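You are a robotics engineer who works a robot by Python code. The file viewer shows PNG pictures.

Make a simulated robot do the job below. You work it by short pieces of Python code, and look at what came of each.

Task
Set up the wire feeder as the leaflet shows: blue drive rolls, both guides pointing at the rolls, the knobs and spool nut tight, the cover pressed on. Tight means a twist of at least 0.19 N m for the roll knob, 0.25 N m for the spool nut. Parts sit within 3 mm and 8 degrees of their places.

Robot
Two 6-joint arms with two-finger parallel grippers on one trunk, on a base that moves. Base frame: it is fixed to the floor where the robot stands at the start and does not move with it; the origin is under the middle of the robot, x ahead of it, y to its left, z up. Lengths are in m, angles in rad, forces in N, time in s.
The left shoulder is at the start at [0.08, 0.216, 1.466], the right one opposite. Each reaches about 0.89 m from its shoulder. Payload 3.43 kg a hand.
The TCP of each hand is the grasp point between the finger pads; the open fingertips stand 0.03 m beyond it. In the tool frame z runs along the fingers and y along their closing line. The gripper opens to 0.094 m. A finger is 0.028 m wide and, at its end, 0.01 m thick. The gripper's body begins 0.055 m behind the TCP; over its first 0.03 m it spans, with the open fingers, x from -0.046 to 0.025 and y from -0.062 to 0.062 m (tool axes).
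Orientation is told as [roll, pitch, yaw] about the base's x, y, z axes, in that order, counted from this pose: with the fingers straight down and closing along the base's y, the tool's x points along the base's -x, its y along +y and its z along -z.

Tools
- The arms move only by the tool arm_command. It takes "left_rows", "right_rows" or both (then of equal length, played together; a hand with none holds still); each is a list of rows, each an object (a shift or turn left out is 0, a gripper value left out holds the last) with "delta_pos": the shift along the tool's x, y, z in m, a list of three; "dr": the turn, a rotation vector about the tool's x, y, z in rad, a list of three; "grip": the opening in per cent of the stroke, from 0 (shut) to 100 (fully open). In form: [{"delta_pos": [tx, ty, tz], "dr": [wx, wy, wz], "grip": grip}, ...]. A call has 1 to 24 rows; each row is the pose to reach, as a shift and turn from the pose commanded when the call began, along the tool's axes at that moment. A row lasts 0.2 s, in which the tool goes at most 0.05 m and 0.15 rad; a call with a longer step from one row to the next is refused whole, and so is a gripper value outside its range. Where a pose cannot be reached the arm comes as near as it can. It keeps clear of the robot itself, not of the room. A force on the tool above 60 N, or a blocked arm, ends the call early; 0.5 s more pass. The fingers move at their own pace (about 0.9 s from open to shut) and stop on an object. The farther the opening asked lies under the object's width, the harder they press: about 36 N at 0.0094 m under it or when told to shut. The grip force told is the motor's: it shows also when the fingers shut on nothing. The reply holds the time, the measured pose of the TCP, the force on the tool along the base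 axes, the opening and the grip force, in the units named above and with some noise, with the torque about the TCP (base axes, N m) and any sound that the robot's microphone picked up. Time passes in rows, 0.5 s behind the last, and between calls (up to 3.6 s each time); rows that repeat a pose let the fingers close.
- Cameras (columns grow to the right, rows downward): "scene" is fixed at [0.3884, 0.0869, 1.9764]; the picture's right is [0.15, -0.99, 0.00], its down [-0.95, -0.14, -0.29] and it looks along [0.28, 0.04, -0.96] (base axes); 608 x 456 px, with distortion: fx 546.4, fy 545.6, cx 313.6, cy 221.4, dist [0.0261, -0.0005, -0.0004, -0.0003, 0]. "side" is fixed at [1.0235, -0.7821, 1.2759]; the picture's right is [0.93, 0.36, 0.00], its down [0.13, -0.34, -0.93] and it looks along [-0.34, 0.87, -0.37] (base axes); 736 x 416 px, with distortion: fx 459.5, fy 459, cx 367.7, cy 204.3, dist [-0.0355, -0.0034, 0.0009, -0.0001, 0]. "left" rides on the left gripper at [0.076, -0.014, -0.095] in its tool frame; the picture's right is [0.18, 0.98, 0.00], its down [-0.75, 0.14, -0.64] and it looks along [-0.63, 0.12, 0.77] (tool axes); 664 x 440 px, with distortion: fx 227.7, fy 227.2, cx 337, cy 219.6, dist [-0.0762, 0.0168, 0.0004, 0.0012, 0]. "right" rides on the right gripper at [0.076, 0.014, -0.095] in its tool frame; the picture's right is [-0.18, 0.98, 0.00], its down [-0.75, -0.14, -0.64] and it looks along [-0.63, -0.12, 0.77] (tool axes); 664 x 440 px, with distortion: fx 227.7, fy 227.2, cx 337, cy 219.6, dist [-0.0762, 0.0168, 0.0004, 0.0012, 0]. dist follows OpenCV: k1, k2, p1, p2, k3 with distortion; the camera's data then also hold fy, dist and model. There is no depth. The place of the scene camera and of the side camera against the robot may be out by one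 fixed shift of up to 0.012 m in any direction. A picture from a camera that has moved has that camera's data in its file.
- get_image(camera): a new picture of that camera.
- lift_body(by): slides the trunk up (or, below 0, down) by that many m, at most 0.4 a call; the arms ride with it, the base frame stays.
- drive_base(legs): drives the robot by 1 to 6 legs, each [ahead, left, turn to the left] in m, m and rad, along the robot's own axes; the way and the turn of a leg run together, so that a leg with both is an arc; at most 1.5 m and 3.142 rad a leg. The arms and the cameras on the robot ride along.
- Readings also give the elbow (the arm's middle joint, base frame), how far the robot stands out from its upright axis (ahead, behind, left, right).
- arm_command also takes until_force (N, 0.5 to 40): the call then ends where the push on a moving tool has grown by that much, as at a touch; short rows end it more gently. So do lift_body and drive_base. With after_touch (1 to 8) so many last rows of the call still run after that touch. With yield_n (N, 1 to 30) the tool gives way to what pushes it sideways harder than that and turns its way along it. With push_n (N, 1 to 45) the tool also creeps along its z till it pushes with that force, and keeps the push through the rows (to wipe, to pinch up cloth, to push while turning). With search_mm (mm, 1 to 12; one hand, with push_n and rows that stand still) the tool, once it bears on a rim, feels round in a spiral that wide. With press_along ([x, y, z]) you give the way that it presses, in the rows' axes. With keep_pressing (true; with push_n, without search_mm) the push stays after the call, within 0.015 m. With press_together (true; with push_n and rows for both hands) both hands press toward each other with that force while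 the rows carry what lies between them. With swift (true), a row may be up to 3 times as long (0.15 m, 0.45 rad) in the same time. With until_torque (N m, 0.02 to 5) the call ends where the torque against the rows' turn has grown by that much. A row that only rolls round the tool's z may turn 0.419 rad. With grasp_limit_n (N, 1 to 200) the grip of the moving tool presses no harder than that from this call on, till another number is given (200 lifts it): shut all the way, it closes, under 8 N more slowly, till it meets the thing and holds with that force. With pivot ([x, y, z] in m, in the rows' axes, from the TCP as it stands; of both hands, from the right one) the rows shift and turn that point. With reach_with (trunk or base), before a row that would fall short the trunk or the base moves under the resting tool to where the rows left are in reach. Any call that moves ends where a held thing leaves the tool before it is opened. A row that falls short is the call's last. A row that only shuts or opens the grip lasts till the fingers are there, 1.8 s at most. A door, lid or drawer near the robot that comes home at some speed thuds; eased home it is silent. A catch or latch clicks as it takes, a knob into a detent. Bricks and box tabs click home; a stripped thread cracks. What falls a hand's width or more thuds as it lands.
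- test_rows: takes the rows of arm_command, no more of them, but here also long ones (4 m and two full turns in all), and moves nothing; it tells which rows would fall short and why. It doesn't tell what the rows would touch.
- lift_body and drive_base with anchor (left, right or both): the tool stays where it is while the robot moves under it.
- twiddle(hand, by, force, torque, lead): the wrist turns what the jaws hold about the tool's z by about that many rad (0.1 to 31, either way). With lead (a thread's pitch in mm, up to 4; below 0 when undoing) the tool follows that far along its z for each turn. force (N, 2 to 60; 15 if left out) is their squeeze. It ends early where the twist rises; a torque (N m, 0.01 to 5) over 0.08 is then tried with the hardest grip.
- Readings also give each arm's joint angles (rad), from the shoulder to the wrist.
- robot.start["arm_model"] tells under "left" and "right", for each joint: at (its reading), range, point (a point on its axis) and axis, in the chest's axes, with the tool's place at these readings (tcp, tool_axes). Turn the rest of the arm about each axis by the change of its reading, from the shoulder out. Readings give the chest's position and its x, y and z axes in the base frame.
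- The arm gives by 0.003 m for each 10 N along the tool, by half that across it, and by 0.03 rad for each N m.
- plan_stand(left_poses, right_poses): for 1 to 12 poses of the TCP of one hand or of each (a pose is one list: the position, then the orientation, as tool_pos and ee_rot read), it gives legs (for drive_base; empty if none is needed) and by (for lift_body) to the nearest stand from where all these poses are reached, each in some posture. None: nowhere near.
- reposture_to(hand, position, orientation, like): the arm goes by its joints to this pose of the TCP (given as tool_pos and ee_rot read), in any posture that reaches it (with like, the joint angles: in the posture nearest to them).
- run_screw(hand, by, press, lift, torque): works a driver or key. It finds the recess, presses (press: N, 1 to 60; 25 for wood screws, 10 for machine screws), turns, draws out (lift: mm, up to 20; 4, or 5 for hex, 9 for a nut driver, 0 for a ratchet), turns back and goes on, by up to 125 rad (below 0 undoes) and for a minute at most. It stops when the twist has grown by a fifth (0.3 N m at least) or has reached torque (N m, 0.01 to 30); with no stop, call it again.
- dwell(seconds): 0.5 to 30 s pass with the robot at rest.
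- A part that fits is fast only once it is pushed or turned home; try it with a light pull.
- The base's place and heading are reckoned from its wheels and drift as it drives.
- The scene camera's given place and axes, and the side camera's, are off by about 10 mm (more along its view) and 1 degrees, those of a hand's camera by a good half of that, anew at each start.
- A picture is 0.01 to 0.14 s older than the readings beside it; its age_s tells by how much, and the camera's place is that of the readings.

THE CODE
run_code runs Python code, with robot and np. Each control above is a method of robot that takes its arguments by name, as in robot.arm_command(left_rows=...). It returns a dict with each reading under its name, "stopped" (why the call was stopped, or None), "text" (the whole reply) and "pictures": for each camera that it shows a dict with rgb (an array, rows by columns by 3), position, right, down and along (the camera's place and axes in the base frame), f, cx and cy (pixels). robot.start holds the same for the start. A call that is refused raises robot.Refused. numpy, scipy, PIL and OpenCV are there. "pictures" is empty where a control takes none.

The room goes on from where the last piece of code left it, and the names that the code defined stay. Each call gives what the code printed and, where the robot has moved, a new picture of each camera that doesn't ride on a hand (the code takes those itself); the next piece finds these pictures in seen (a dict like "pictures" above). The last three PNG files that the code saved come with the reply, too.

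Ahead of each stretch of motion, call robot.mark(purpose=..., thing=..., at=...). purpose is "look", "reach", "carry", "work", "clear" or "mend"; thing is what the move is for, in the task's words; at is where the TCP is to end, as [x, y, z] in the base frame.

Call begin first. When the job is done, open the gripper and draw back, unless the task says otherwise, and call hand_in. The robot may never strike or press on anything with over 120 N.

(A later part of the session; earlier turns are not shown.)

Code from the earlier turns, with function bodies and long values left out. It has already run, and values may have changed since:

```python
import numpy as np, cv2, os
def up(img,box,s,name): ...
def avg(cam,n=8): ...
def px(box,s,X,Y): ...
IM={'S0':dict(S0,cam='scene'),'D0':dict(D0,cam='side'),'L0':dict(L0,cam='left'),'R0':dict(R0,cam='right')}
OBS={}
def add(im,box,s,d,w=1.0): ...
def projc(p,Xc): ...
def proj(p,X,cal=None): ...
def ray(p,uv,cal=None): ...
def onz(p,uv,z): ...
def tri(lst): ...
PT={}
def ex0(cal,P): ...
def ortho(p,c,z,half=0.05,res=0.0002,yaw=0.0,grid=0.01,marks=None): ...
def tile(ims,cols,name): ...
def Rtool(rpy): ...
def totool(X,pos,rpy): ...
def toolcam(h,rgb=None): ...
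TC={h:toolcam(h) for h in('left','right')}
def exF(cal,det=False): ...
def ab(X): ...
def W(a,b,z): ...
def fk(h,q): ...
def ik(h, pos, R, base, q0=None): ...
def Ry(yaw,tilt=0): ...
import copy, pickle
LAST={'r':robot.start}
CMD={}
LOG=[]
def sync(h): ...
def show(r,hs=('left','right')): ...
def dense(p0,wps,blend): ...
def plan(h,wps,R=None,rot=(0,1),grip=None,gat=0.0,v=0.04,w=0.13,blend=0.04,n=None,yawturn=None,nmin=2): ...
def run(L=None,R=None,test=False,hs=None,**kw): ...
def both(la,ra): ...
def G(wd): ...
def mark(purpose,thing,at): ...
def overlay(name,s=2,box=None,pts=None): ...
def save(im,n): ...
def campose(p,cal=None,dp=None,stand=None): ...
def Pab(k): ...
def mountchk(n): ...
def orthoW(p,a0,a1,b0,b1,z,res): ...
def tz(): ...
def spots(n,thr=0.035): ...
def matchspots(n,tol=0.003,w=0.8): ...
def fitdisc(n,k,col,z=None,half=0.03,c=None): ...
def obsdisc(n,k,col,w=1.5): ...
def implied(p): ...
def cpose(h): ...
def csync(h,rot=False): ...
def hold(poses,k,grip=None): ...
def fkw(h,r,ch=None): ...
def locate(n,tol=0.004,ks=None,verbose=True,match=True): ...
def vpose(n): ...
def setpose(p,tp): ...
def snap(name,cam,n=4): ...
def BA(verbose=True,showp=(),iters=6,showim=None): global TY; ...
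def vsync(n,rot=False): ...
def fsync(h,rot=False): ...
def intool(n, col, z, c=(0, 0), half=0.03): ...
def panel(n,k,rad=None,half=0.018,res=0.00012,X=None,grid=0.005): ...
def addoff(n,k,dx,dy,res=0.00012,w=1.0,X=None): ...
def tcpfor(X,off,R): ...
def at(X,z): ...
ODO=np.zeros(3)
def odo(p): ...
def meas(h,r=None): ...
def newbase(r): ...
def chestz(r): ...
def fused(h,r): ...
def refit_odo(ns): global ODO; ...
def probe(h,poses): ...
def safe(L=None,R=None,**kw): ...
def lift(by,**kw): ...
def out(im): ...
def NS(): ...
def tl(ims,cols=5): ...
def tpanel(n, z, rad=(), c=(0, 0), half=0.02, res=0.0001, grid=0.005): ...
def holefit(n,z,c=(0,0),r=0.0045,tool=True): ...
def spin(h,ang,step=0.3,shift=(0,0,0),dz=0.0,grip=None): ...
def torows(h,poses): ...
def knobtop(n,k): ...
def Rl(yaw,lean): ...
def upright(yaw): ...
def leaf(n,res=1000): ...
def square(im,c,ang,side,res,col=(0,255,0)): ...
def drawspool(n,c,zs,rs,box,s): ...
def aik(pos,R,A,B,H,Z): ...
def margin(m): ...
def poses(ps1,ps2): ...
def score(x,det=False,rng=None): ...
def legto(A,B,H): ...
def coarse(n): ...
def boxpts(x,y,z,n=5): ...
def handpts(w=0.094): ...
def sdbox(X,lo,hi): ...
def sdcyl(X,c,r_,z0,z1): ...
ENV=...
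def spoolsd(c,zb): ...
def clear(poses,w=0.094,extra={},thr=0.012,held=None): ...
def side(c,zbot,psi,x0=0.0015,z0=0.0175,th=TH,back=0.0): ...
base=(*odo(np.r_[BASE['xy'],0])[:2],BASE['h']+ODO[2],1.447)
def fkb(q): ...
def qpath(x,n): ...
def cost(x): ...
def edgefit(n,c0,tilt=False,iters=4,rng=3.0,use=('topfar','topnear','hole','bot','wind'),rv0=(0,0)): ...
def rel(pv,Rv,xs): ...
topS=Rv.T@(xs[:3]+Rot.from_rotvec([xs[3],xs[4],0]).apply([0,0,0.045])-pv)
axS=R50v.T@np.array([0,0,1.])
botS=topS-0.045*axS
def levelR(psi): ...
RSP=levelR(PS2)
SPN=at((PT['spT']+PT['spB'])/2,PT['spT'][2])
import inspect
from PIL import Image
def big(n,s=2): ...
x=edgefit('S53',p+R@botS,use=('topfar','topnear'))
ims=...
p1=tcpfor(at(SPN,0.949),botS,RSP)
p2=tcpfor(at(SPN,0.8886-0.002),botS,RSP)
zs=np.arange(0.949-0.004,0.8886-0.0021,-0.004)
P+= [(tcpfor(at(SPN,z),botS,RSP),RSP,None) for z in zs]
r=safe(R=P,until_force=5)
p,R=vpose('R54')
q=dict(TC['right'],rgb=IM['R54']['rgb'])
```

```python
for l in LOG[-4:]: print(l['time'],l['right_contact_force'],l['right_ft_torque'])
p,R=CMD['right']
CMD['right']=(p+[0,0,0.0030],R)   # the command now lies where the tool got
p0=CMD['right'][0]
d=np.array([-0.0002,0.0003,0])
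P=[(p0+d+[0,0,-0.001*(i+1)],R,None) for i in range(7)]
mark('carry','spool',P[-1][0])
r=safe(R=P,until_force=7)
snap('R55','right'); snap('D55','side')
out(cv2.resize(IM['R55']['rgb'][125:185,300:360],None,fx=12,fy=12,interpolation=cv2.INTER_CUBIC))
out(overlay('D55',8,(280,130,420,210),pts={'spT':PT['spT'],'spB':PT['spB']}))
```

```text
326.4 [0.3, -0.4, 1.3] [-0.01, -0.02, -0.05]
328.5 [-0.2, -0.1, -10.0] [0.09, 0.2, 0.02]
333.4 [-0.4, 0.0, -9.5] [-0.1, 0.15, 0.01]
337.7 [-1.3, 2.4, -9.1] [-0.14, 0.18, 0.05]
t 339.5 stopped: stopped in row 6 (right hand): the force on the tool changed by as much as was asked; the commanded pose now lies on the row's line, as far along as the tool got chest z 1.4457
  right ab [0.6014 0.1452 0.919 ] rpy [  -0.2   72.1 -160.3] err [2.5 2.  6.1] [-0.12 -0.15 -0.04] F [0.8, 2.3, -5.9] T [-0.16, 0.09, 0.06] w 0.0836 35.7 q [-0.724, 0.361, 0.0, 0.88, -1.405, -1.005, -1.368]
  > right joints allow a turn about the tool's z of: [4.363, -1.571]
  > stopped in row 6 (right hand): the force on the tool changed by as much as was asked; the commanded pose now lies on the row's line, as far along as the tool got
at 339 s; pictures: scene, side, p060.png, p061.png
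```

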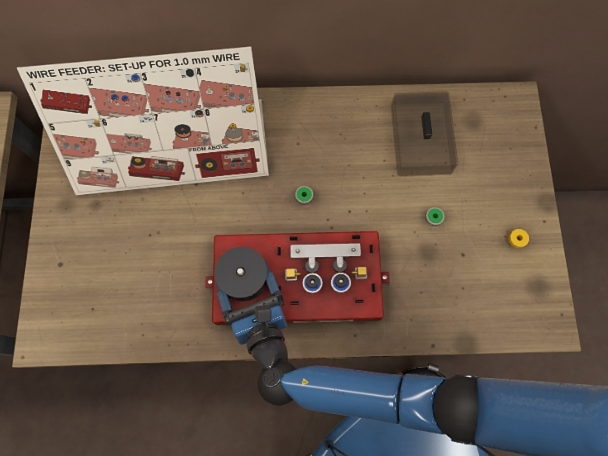

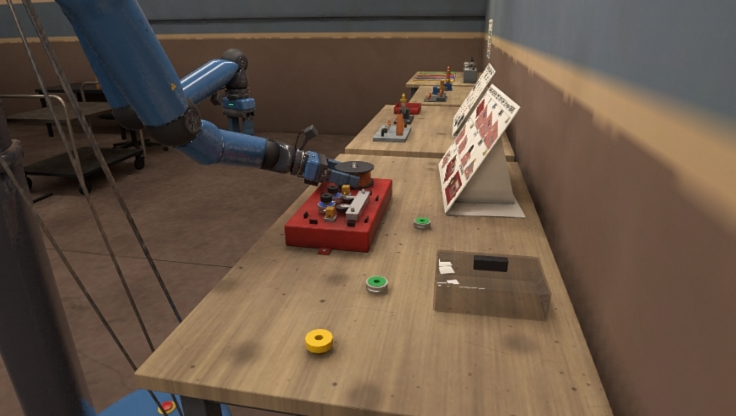

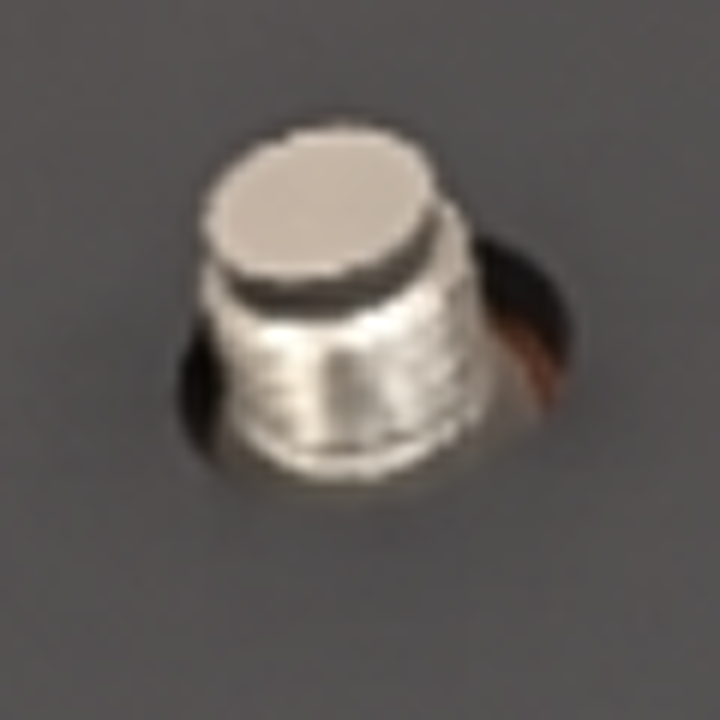

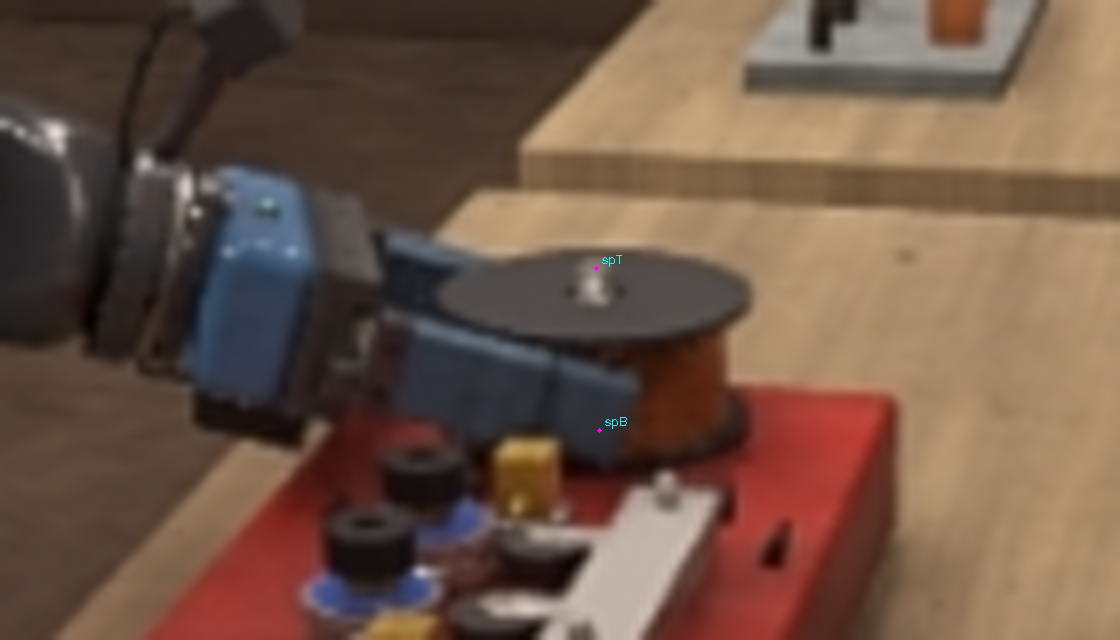

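```python
for j in robot.start['arm_model']['right']['joints'] if 'joints' in robot.start['arm_model']['right'] else [robot.start['arm_model']['right']]: print(j)
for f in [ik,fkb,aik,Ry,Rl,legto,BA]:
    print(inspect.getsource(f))
print(base, BA(), ab(PT['nut']))
print([ (l['time'],l['right_joint angles'],l['right_ee_rot'],l["right joints allow a turn about the tool's z of"]) for l in LOG[-12:] if "right joints allow a turn about the tool's z of" in l])
```

```text
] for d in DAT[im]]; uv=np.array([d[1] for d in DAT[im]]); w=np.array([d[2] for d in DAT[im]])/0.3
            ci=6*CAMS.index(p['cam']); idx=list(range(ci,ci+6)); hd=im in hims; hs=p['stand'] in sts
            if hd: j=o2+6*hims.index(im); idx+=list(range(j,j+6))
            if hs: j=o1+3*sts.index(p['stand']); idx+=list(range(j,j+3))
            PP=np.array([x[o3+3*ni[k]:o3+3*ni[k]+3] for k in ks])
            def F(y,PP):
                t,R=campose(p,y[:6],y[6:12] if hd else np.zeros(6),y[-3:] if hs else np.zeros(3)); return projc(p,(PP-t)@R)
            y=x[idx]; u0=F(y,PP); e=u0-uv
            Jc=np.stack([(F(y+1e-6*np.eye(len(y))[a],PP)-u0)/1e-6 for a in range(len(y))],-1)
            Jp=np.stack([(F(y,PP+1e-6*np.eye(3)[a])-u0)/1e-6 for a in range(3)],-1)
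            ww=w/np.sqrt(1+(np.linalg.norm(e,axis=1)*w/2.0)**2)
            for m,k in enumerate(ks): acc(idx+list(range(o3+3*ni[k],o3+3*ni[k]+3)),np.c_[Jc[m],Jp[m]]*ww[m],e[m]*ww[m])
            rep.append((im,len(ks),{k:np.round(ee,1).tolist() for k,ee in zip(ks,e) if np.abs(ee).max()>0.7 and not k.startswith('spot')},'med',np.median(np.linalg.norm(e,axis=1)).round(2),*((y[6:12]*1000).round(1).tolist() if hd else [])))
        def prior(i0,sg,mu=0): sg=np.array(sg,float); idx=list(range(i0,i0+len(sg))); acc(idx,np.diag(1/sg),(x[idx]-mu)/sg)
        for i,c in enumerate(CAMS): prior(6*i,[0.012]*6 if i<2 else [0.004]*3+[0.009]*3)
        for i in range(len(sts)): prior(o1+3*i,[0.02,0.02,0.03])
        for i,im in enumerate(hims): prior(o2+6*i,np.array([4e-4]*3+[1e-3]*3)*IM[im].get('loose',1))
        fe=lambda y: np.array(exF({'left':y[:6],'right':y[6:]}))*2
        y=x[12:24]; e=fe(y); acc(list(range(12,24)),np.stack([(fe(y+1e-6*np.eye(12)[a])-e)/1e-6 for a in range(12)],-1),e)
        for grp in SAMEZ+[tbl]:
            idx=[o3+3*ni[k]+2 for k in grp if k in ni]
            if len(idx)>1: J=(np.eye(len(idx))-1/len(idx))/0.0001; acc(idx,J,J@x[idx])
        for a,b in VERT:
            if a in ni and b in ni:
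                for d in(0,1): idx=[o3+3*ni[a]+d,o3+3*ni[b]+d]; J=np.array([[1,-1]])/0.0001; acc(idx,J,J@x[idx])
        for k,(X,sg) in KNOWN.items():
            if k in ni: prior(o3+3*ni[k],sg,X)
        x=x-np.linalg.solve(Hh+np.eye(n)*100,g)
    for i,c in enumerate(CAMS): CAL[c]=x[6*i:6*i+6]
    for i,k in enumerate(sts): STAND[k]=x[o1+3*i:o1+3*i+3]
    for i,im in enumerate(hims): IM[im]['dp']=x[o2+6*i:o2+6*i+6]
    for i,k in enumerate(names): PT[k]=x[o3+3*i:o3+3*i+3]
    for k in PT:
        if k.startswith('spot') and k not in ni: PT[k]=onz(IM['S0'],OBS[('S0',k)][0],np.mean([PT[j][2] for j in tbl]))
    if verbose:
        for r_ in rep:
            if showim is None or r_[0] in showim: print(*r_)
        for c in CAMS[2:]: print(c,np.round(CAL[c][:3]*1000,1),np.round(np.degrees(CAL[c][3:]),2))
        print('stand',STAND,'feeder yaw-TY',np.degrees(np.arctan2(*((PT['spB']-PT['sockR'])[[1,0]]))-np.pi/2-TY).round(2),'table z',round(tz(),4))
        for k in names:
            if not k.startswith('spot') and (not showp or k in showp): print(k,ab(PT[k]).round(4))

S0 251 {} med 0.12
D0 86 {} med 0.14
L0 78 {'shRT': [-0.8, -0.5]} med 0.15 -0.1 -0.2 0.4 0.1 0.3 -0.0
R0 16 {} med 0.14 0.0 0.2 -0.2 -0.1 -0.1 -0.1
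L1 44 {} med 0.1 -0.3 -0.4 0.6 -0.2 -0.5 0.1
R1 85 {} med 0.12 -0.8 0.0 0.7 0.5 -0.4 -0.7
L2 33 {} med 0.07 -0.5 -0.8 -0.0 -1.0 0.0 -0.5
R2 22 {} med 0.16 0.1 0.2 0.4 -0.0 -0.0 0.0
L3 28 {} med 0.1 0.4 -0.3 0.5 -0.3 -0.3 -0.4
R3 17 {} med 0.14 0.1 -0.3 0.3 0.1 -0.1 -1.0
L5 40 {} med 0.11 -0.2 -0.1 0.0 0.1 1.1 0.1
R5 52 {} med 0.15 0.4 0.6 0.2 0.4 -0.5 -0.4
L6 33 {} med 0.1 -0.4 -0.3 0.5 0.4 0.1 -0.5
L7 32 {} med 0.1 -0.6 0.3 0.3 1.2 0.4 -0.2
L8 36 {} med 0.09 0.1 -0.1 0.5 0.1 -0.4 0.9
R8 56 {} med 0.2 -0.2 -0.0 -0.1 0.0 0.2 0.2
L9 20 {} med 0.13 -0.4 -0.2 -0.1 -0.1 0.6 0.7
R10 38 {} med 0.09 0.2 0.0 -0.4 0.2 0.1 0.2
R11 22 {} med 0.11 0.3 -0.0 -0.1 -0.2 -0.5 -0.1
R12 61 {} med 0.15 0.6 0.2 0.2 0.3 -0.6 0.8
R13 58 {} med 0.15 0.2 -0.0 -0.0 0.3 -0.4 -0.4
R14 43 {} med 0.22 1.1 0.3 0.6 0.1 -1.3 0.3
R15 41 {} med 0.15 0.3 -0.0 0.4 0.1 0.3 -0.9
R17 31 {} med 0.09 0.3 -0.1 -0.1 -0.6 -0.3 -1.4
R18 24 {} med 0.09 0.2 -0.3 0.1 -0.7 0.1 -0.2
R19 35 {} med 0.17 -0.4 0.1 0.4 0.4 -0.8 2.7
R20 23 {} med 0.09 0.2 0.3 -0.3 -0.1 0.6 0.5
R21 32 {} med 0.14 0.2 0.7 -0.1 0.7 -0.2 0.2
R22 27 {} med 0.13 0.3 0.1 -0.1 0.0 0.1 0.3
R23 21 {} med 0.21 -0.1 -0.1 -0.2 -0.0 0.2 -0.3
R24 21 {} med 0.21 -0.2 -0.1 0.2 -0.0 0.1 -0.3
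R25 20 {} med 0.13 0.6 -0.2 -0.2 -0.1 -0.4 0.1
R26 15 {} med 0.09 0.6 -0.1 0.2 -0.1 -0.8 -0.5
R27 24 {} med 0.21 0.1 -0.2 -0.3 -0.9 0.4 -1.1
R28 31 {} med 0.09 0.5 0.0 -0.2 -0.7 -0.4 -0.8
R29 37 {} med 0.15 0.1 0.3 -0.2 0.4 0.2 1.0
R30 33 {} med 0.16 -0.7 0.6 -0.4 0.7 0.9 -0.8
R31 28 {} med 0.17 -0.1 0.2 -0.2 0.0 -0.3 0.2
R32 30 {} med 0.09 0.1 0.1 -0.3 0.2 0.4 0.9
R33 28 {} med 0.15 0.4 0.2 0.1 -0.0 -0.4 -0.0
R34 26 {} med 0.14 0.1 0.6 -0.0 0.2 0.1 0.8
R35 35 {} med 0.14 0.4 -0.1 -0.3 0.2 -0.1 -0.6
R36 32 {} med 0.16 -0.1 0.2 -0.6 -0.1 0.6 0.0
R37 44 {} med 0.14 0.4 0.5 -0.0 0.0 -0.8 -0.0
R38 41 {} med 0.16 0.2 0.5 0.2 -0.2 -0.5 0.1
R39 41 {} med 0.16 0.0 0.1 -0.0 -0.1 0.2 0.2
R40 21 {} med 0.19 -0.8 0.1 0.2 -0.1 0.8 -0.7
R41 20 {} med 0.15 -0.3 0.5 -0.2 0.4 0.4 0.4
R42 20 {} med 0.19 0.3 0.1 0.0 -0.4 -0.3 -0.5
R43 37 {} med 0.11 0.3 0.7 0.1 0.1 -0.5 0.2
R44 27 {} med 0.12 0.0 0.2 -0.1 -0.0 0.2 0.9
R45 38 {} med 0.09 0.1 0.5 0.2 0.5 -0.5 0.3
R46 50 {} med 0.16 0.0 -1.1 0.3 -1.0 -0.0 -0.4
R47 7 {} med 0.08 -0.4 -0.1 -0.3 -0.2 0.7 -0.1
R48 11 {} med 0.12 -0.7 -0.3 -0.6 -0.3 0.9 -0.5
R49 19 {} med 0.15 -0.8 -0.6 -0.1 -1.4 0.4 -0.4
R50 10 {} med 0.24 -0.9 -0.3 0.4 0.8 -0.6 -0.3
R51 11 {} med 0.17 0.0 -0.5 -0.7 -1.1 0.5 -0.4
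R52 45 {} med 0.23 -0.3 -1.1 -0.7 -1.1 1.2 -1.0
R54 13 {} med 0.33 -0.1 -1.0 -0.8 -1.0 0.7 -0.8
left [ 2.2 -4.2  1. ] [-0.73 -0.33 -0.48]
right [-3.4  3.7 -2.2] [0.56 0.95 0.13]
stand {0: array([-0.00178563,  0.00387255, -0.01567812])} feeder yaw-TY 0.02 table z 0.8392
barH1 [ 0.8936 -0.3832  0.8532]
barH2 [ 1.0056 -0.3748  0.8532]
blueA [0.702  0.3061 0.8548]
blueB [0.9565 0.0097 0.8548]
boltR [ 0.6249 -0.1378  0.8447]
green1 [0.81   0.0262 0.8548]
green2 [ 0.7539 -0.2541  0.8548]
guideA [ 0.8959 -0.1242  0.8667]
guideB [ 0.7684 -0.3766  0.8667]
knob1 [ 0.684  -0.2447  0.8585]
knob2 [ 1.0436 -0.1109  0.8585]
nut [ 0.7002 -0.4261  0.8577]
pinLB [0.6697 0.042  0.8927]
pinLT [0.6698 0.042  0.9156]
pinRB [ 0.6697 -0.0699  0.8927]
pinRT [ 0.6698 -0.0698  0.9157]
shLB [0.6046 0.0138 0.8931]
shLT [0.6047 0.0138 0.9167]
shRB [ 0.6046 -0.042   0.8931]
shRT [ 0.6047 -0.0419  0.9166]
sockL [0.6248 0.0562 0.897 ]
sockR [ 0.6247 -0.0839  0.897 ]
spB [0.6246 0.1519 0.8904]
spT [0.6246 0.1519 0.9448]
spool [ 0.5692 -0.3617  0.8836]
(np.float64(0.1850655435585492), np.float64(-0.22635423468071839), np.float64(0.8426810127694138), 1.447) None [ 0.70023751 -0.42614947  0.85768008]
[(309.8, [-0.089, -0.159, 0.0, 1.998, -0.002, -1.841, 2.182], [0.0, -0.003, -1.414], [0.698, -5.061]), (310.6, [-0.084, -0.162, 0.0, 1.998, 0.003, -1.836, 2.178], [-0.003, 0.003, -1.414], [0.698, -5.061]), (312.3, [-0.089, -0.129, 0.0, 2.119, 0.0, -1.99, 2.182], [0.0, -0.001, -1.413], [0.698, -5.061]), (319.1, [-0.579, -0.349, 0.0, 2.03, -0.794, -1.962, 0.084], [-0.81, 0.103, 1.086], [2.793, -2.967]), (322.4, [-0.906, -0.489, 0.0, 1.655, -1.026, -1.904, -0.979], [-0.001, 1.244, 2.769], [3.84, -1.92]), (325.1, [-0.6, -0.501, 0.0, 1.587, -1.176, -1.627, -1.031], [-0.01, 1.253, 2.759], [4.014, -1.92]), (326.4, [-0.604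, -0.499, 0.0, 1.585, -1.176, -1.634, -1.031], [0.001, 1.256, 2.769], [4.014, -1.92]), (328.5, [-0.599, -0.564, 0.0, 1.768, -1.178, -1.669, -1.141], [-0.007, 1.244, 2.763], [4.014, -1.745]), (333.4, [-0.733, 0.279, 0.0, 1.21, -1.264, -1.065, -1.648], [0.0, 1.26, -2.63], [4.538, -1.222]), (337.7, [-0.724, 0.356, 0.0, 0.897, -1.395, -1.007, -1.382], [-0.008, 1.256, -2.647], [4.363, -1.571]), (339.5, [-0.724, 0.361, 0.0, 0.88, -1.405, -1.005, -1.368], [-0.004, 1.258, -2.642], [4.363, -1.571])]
at 339 s; pictures: none, as the robot has not moved
```

```python
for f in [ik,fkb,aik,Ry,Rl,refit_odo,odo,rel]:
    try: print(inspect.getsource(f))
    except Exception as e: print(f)
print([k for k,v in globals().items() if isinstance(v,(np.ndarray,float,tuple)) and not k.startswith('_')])
p,R=vpose('R52'); x=edgefit('R52',p+R@botS,use=('topfar','topnear','hole'))
print('top in tool, new',R.T@(x[:3]+0.045*(R@axS)-p),'old',topS)
print(ODO)
```

```text
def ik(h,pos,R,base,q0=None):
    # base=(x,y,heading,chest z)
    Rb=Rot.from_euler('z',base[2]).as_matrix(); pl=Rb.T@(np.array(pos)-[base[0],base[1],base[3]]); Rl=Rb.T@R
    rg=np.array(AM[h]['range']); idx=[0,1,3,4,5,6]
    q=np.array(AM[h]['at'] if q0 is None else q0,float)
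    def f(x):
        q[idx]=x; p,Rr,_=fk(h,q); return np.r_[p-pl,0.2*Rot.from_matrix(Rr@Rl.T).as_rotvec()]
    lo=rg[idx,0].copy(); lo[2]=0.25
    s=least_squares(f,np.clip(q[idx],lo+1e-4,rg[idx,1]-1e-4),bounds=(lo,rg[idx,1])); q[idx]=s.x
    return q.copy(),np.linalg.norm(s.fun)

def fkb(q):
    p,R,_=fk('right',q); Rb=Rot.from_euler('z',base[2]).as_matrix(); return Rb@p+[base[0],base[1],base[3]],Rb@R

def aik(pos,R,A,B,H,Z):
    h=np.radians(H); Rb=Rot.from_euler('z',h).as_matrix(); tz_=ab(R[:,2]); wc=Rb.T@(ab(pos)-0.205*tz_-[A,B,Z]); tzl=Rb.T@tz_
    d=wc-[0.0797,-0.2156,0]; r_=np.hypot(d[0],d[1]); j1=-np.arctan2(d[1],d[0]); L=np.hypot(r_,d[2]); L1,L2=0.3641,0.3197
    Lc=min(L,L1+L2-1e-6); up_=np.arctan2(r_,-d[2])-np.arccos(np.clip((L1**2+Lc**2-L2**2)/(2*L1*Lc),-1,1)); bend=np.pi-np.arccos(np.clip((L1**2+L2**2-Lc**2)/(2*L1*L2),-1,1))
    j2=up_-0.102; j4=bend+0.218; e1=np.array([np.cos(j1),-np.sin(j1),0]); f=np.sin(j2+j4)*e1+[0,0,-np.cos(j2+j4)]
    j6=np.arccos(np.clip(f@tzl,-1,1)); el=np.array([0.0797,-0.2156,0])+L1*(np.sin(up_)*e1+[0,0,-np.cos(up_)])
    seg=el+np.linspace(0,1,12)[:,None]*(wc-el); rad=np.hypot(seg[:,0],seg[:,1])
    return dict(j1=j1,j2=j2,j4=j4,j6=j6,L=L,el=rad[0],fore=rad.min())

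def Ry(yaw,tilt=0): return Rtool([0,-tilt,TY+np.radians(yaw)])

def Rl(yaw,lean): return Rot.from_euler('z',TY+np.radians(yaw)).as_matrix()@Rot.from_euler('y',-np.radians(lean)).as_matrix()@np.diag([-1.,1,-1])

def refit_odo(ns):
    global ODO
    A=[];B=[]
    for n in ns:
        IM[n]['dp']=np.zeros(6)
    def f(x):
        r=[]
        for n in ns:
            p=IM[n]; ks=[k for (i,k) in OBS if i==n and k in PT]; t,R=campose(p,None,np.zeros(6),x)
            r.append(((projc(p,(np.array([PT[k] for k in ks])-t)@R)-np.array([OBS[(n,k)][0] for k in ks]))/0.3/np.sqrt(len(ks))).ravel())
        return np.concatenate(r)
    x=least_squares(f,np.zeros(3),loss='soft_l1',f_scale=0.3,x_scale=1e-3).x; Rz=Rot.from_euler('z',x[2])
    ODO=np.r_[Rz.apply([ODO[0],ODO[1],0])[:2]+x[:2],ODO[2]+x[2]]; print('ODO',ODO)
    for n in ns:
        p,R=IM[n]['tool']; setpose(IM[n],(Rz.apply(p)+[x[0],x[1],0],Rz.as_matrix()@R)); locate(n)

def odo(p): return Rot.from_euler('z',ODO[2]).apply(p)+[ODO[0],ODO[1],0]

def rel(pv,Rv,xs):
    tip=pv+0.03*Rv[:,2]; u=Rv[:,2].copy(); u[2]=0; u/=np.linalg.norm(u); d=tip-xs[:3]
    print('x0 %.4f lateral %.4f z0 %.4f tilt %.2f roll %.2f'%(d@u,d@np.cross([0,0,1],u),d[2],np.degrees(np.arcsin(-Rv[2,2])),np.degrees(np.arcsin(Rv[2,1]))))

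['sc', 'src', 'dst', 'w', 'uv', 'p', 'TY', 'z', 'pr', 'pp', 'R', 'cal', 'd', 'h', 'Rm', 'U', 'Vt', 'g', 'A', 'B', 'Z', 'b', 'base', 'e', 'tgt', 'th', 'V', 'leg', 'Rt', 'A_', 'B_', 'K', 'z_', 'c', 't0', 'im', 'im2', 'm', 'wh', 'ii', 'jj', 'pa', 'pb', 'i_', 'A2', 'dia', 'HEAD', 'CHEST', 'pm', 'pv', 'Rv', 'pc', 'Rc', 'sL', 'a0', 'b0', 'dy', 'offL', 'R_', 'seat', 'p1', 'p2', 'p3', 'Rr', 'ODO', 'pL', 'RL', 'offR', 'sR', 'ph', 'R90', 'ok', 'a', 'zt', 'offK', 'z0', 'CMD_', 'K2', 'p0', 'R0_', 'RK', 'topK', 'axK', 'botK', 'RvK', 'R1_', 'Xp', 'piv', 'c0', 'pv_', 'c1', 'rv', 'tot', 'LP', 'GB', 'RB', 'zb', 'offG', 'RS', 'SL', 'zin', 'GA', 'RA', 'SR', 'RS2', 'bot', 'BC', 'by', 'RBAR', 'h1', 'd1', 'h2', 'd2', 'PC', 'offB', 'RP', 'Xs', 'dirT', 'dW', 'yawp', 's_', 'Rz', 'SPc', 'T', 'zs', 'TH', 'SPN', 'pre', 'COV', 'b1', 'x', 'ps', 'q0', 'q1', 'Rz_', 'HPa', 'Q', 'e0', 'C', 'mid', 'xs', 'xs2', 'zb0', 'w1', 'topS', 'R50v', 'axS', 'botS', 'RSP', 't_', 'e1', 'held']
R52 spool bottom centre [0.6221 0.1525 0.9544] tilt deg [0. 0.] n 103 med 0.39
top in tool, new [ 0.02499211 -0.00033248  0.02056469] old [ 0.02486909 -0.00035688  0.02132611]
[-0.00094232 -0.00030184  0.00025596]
at 339 s; pictures: none, as the robot has not moved
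```

```python
T=tz(); SPN=PT['spT'].copy()
ns=[i for (i,k) in OBS if k=='nut']; print(ns)
c=[]
for n,p_ in IM.items():
    if p_['cam']=='right':
        t_,R_=campose(p_); Xc=(PT['nut']-t_)@R_
        if Xc[2]>0.02:
            u=proj(p_,PT['nut'])[0]
            if np.hypot(*Xc[:2])/Xc[2]<1.6 and 10<u[0]<654 and 10<u[1]<430: c.append((round(np.linalg.norm(Xc),3),n))
c.sort(); print(c)
ims=[panel(n,'nut',[0.006,0.02],half=0.03,res=0.00015,grid=0) for n in ['S0','S54','D0','D55']+[n for _,n in c[:4]]]
tl(ims,4)
```

```text
['S0', 'D0']
[(np.float64(0.154), 'R31'), (np.float64(0.178), 'R30'), (np.float64(0.266), 'R49'), (np.float64(0.267), 'R50'), (np.float64(0.284), 'R51'), (np.float64(0.313), 'R48'), (np.float64(0.365), 'R47'), (np.float64(0.427), 'R46'), (np.float64(0.444), 'R0'), (np.float64(0.451), 'R36'), (np.float64(0.454), 'R39'), (np.float64(0.455), 'R38'), (np.float64(0.46), 'R29'), (np.float64(0.461), 'R35'), (np.float64(0.464), 'R37'), (np.float64(0.504), 'R27'), (np.float64(0.515), 'R44'), (np.float64(0.528), 'R43'), (np.float64(0.533), 'R45'), (np.float64(0.549), 'R21'), (np.float64(0.551), 'R19'), (np.float64(0.555), 'R22'), (np.float64(0.586), 'R33'), (np.float64(0.586), 'R34'), (np.float64(0.591), 'R32')]
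at 339 s; pictures: p062.png
```

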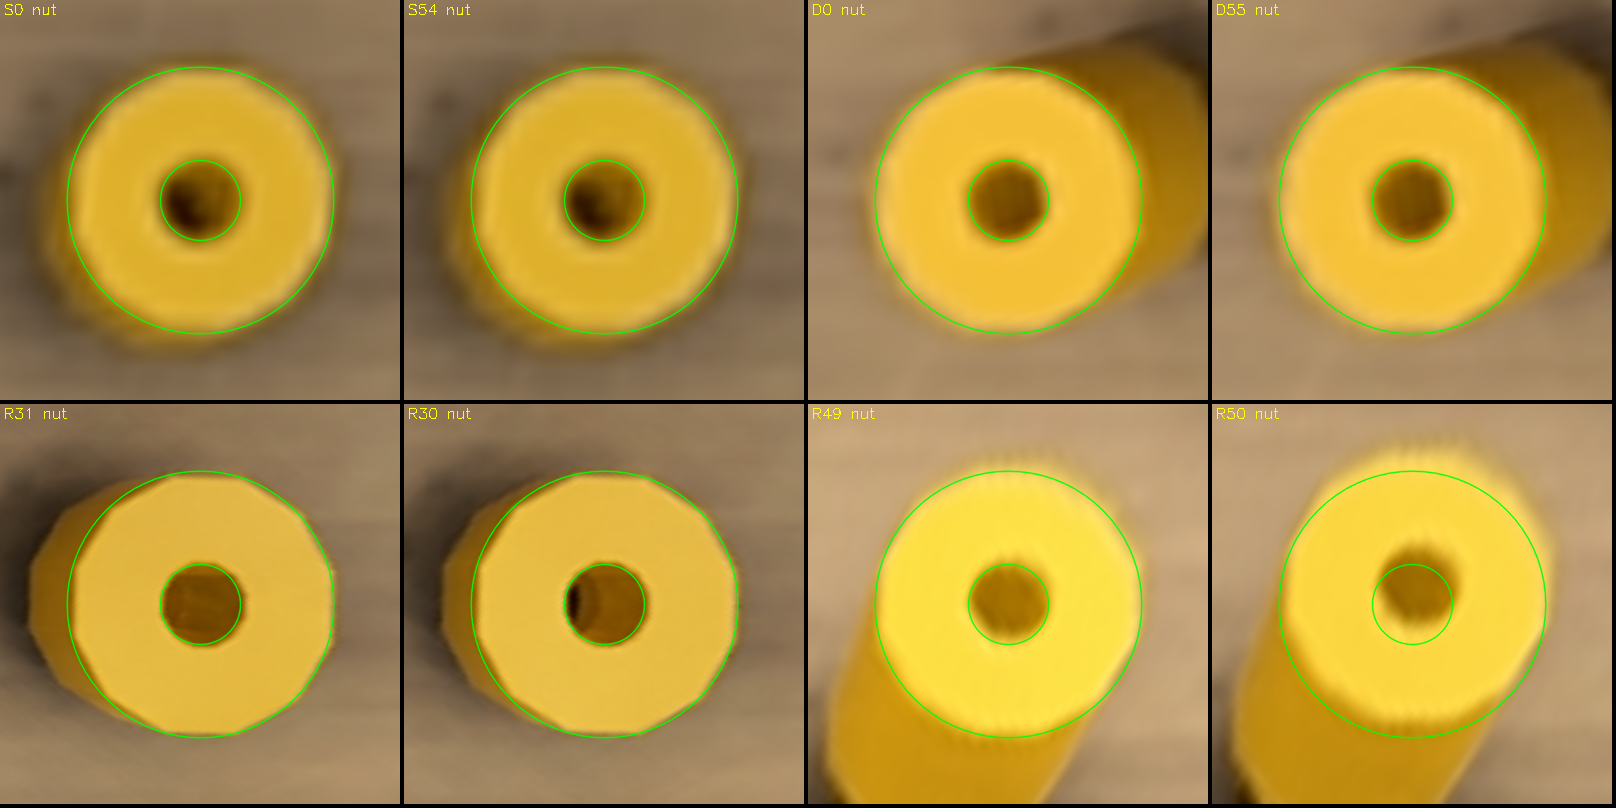

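```python
setpose(IM['R55'],fused('right',LAST['r'])); IM['R55']['dp']=np.zeros(6); locate('R55'); vsync('R55',True)
p0,R0_=CMD['right']; print('spool bottom',ab(p0+R0_@botS), ab(PT['spB']))
NUT=PT['nut']+W(0,-0.0005,0); RN=Ry(119)
hov=at(NUT,0.912)
b1=p0-0.052*R0_[:,2]
wps=[b1,W(0.535,0.10,1.005),W(0.60,-0.15,1.01),at(NUT,0.965),hov]
P=[(p0,R0_,100)]
CMD_=copy.deepcopy(CMD)
Pa=plan('right',[p0-0.045*R0_[:,2]],v=0.02,nmin=3)
P1=plan('right',wps,RN,rot=(0.12,0.85),v=0.045,blend=0.025,yawturn=np.radians(119-200),n=23)
for i,(p,R,g) in enumerate(P1): print(i,ab(p).round(3),ab(R[:,2]).round(2))
print(ENV.keys())
print(clear(P1,extra={'spool':spoolsd(SPN,0.8904)},thr=0.02))
run(R=P+P1,test=True)
```

```text
R55 matched 36 [ 1.4  2.2 -0. ]
R55 dp [-0.5 -1.6 -0.8 -1.1 -0.2 -1. ] rms 0.56
R55 vis [0.6008 0.1422 0.9186] minus cmd [ 1.9 -1.   5.6] mrad [-1.6 -4.2 -3.1]
spool bottom [0.62707792 0.15188489 0.89072332] [0.62457899 0.15189482 0.89039351]
0 [0.591 0.139 0.922] [ 0.9   0.32 -0.31]
1 [0.564 0.129 0.933] [ 0.9   0.32 -0.31]
2 [0.546 0.114 0.966] [ 0.9   0.32 -0.31]
3 [0.538 0.095 1.   ] [ 0.9   0.26 -0.36]
4 [0.546 0.056 1.006] [ 0.89  0.18 -0.43]
5 [0.555 0.022 1.007] [ 0.86  0.09 -0.5 ]
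6 [ 0.563 -0.009  1.007] [ 0.82  0.02 -0.57]
7 [ 0.571 -0.037  1.008] [ 0.77 -0.05 -0.63]
8 [ 0.578 -0.064  1.008] [ 0.71 -0.11 -0.69]
9 [ 0.585 -0.091  1.009] [ 0.65 -0.16 -0.75]
10 [ 0.591 -0.116  1.009] [ 0.57 -0.2  -0.8 ]
11 [ 0.598 -0.142  1.009] [ 0.49 -0.22 -0.84]
12 [ 0.606 -0.168  1.007] [ 0.41 -0.23 -0.88]
13 [ 0.616 -0.193  1.003] [ 0.33 -0.23 -0.92]
14 [ 0.625 -0.22   0.999] [ 0.25 -0.21 -0.95]
15 [ 0.636 -0.248  0.994] [ 0.17 -0.17 -0.97]
16 [ 0.647 -0.279  0.989] [ 0.11 -0.13 -0.99]
17 [ 0.66  -0.314  0.983] [ 0.05 -0.07 -1.  ]
18 [ 0.674 -0.353  0.977] [ 0.01 -0.02 -1.  ]
19 [ 0.688 -0.392  0.971] [-0. -0. -1.]
20 [ 0.699 -0.424  0.953] [-0. -0. -1.]
21 [ 0.7   -0.427  0.922] [-0. -0. -1.]
22 [ 0.7   -0.427  0.912] [-0. -0. -1.]
dict_keys(['table', 'box', 'guideL', 'guideR', 'knobs', 'bar', 'clips', 'spindle', 'nut', 'green2'])
{('tips', 'box'): (0.0117, 0), ('tips', 'clips'): (0.011, 1), ('tips', 'spool'): (0.0008, 0), ('fing', 'box'): (0.0156, 0), ('fing', 'guideL'): (0.0131, 0), ('fing', 'clips'): (0.0078, 0), ('fing', 'spool'): (0.0011, 0), ('motor', 'box'): (0.0086, 0), ('body', 'clips'): (0.0167, 0)}
every row is in reach
at 339 s; pictures: scene, side
```

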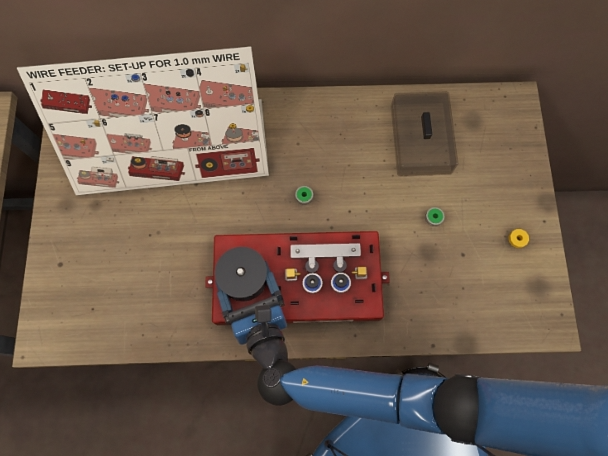

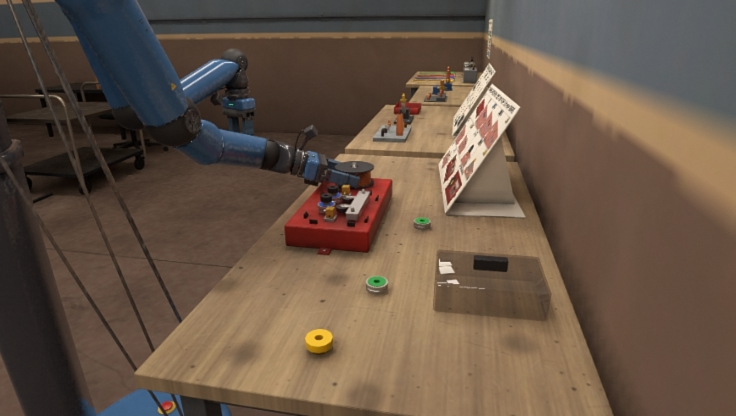

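```python
b1=p0-0.048*R0_[:,2]
mark('clear','spool',b1)
Pa=[(p0,R0_,100)]+plan('right',[b1],v=0.02,nmin=4)
r=safe(R=Pa)
assert r['stopped'] is None and r['right_width']>0.09
wps=[W(0.54,0.105,1.005),W(0.60,-0.15,1.01),at(NUT,0.965),hov]
P1=plan('right',wps,RN,rot=(0.05,0.85),v=0.042,blend=0.035,yawturn=np.radians(119-200),grip=G(0.062),gat=0.5)
print(len(P1),clear(P1,extra={'spool':spoolsd(SPN,0.8904)},thr=0.015))
mark('reach','spool nut',hov)
r=safe(R=P1)
snap('R56','right'); locate('R56'); snap('S56','scene'); snap('D56','side')
out(overlay('R56',2,pts=NS()))
tl([panel('R56','nut',[0.006,0.02],half=0.03,res=0.0001,grid=0),panel('S56','spT',[0.006,0.05],half=0.06,res=0.0002,grid=0)])
```

```text
t 342.4 stopped: None chest z 1.4472
  right ab [0.5603 0.1306 0.9333] rpy [-1.000e-01  7.210e+01 -1.603e+02] err [2.5 3.9 0. ] [-0.06  0.07  0.03] F [-0.2, -1.0, 0.0] T [0.01, 0.0, -0.03] w 0.0942 0.1 q [-0.815, 0.271, 0.0, 1.065, -1.337, -1.11, -1.456]
  > right joints allow a turn about the tool's z of: [4.363, -1.396]
21 {('tips', 'spool'): (0.0131, 0)}
t 347.1 stopped: None chest z 1.4472
  right ab [ 0.7017 -0.4242  0.9116] rpy [  0.3  -0.4 119. ] err [ 1.4  2.5 -0.4] [0.14 0.47 0.  ] F [0.0, 0.5, 0.5] T [0.01, 0.01, -0.03] w 0.0619 0.0 q [0.846, 0.017, 0.0, 1.766, 0.002, -1.792, -2.236]
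  > right joints allow a turn about the tool's z of: [5.236, -0.698]
R56 matched 45 [-0.7  0.5 -0. ]
R56 dp [-0.  -1.1  0.1  0.4 -0.8 -1.4] rms 0.49
at 347 s; pictures: scene, side, p063.png, p064.png
```

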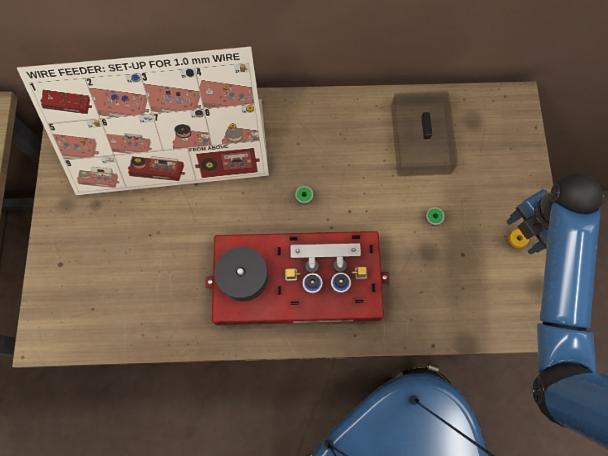

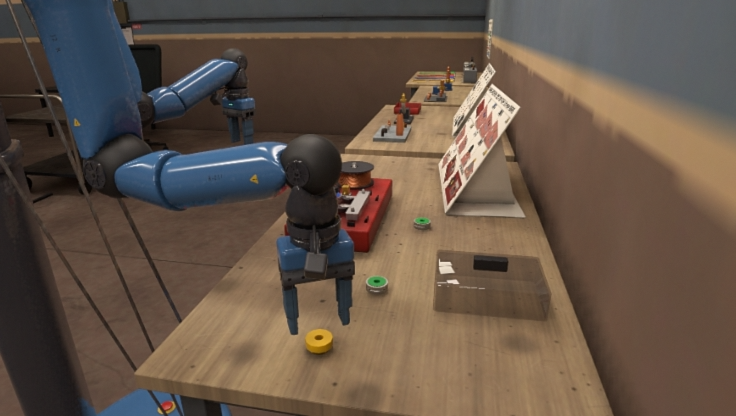

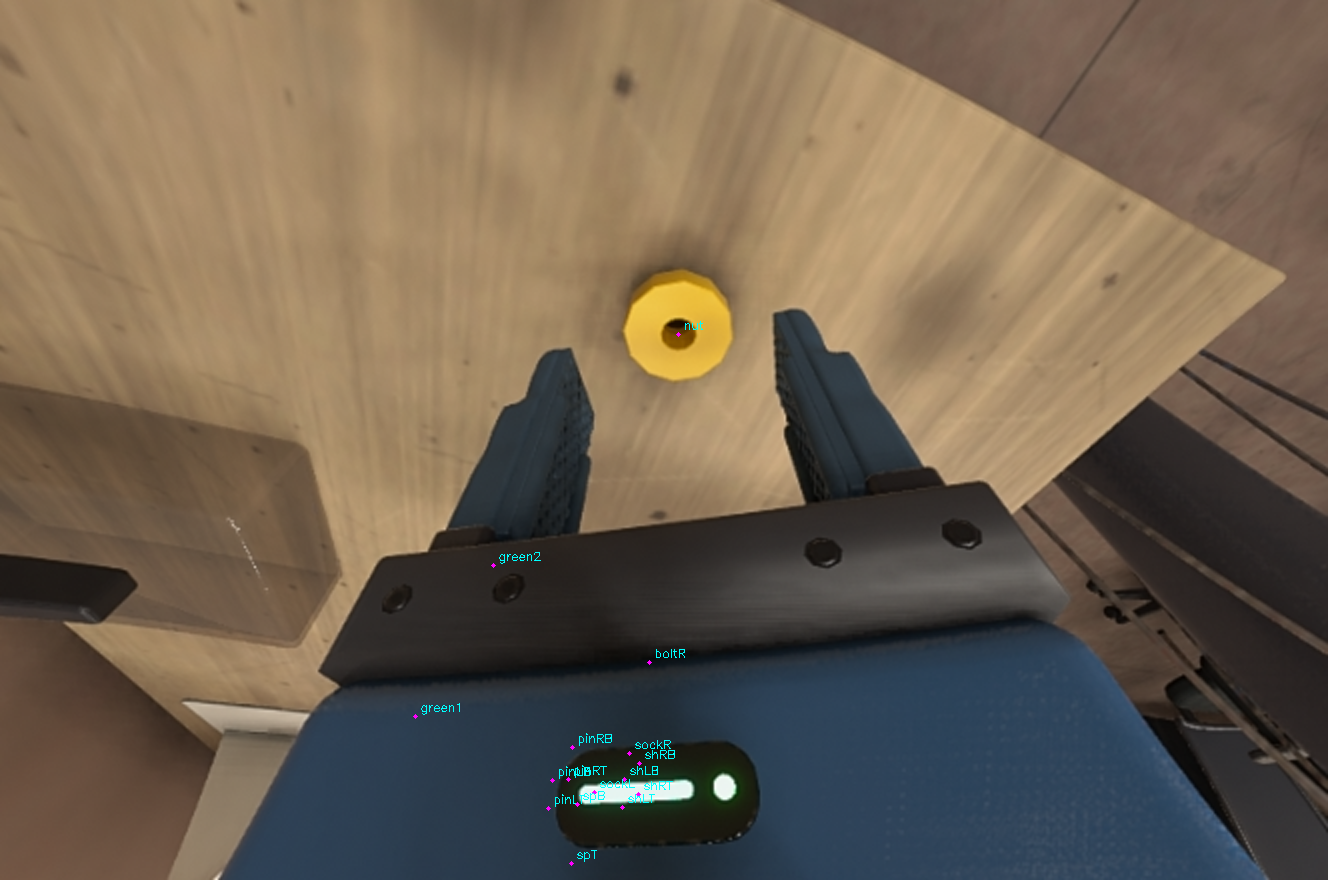

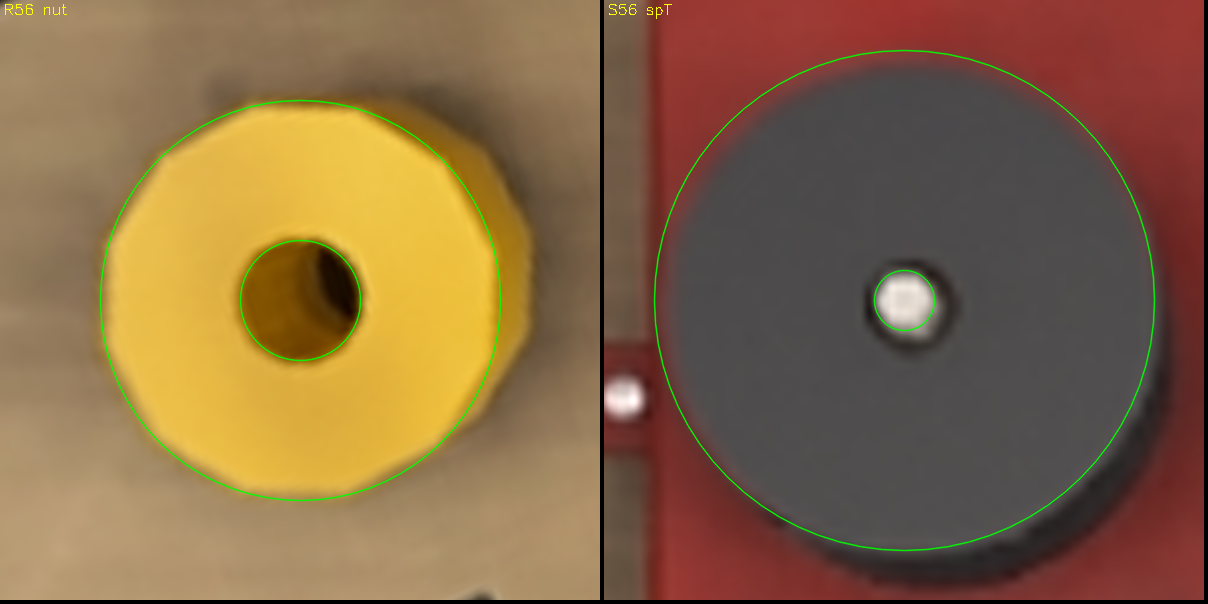

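```python
vsync('R56',True)
NUT=PT['nut']+W(0,-0.0002,0); RN=Ry(118)
pg=tcpfor(at(NUT,T+0.0048+0.03),[-0.0007,0,0],RN)
mark('reach','spool nut',pg)
P=plan('right',[at(pg,0.897),pg],RN,rot=(0,0.5),v=0.012,blend=0.008,nmin=4)
P=hold(P,1)+[(pg,RN,0)]
r=safe(R=P)
snap('R57','right'); locate('R57'); pv,Rv=vpose('R57'); print(ab(pv), ab(pg))
zt=(Rv.T@(PT['nut']-pv))[2]; print('nut top in tool z',zt, holefit('R57',zt,r=0.0062))
tl([tpanel('R57',zt,[0.006,0.02],c=(-0.0007,0),half=0.03)])
Image.fromarray(big('R57')).save('c.png')
```

```text
R56 vis [ 0.7014 -0.4256  0.9112] minus cmd [ 1.2  1.1 -0.8] mrad [ 2.5  7.9 -0.9]
t 349.8 stopped: None chest z 1.4472
  right ab [ 0.7023 -0.424   0.874 ] rpy [1.00e-01 3.00e-01 1.18e+02] err [1.7 3.  0. ] [-0.3  -0.08 -0.03] F [0.5, 0.3, 0.0] T [0.01, -0.02, -0.01] w 0.0377 36.3 q [0.846, 0.007, 0.0, 1.662, -0.003, -1.667, -2.218]
  > right joints allow a turn about the tool's z of: [5.236, -0.698]
R57 matched 38 [0.5 1.8 0. ]
R57 dp [-0.6 -1.  -0.2 -1.2 -0.9 -0.8] rms 0.36
[ 0.70086085 -0.42629018  0.87369573] [ 0.70056614 -0.42696753  0.87396045]
nut top in tool z 0.01601336203747406 (array([-1.31815293e-03,  7.61783513e-05,  1.60133620e-02]), np.float64(0.012894416851848757))
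at 350 s; pictures: scene, side, p065.png, c.png
```

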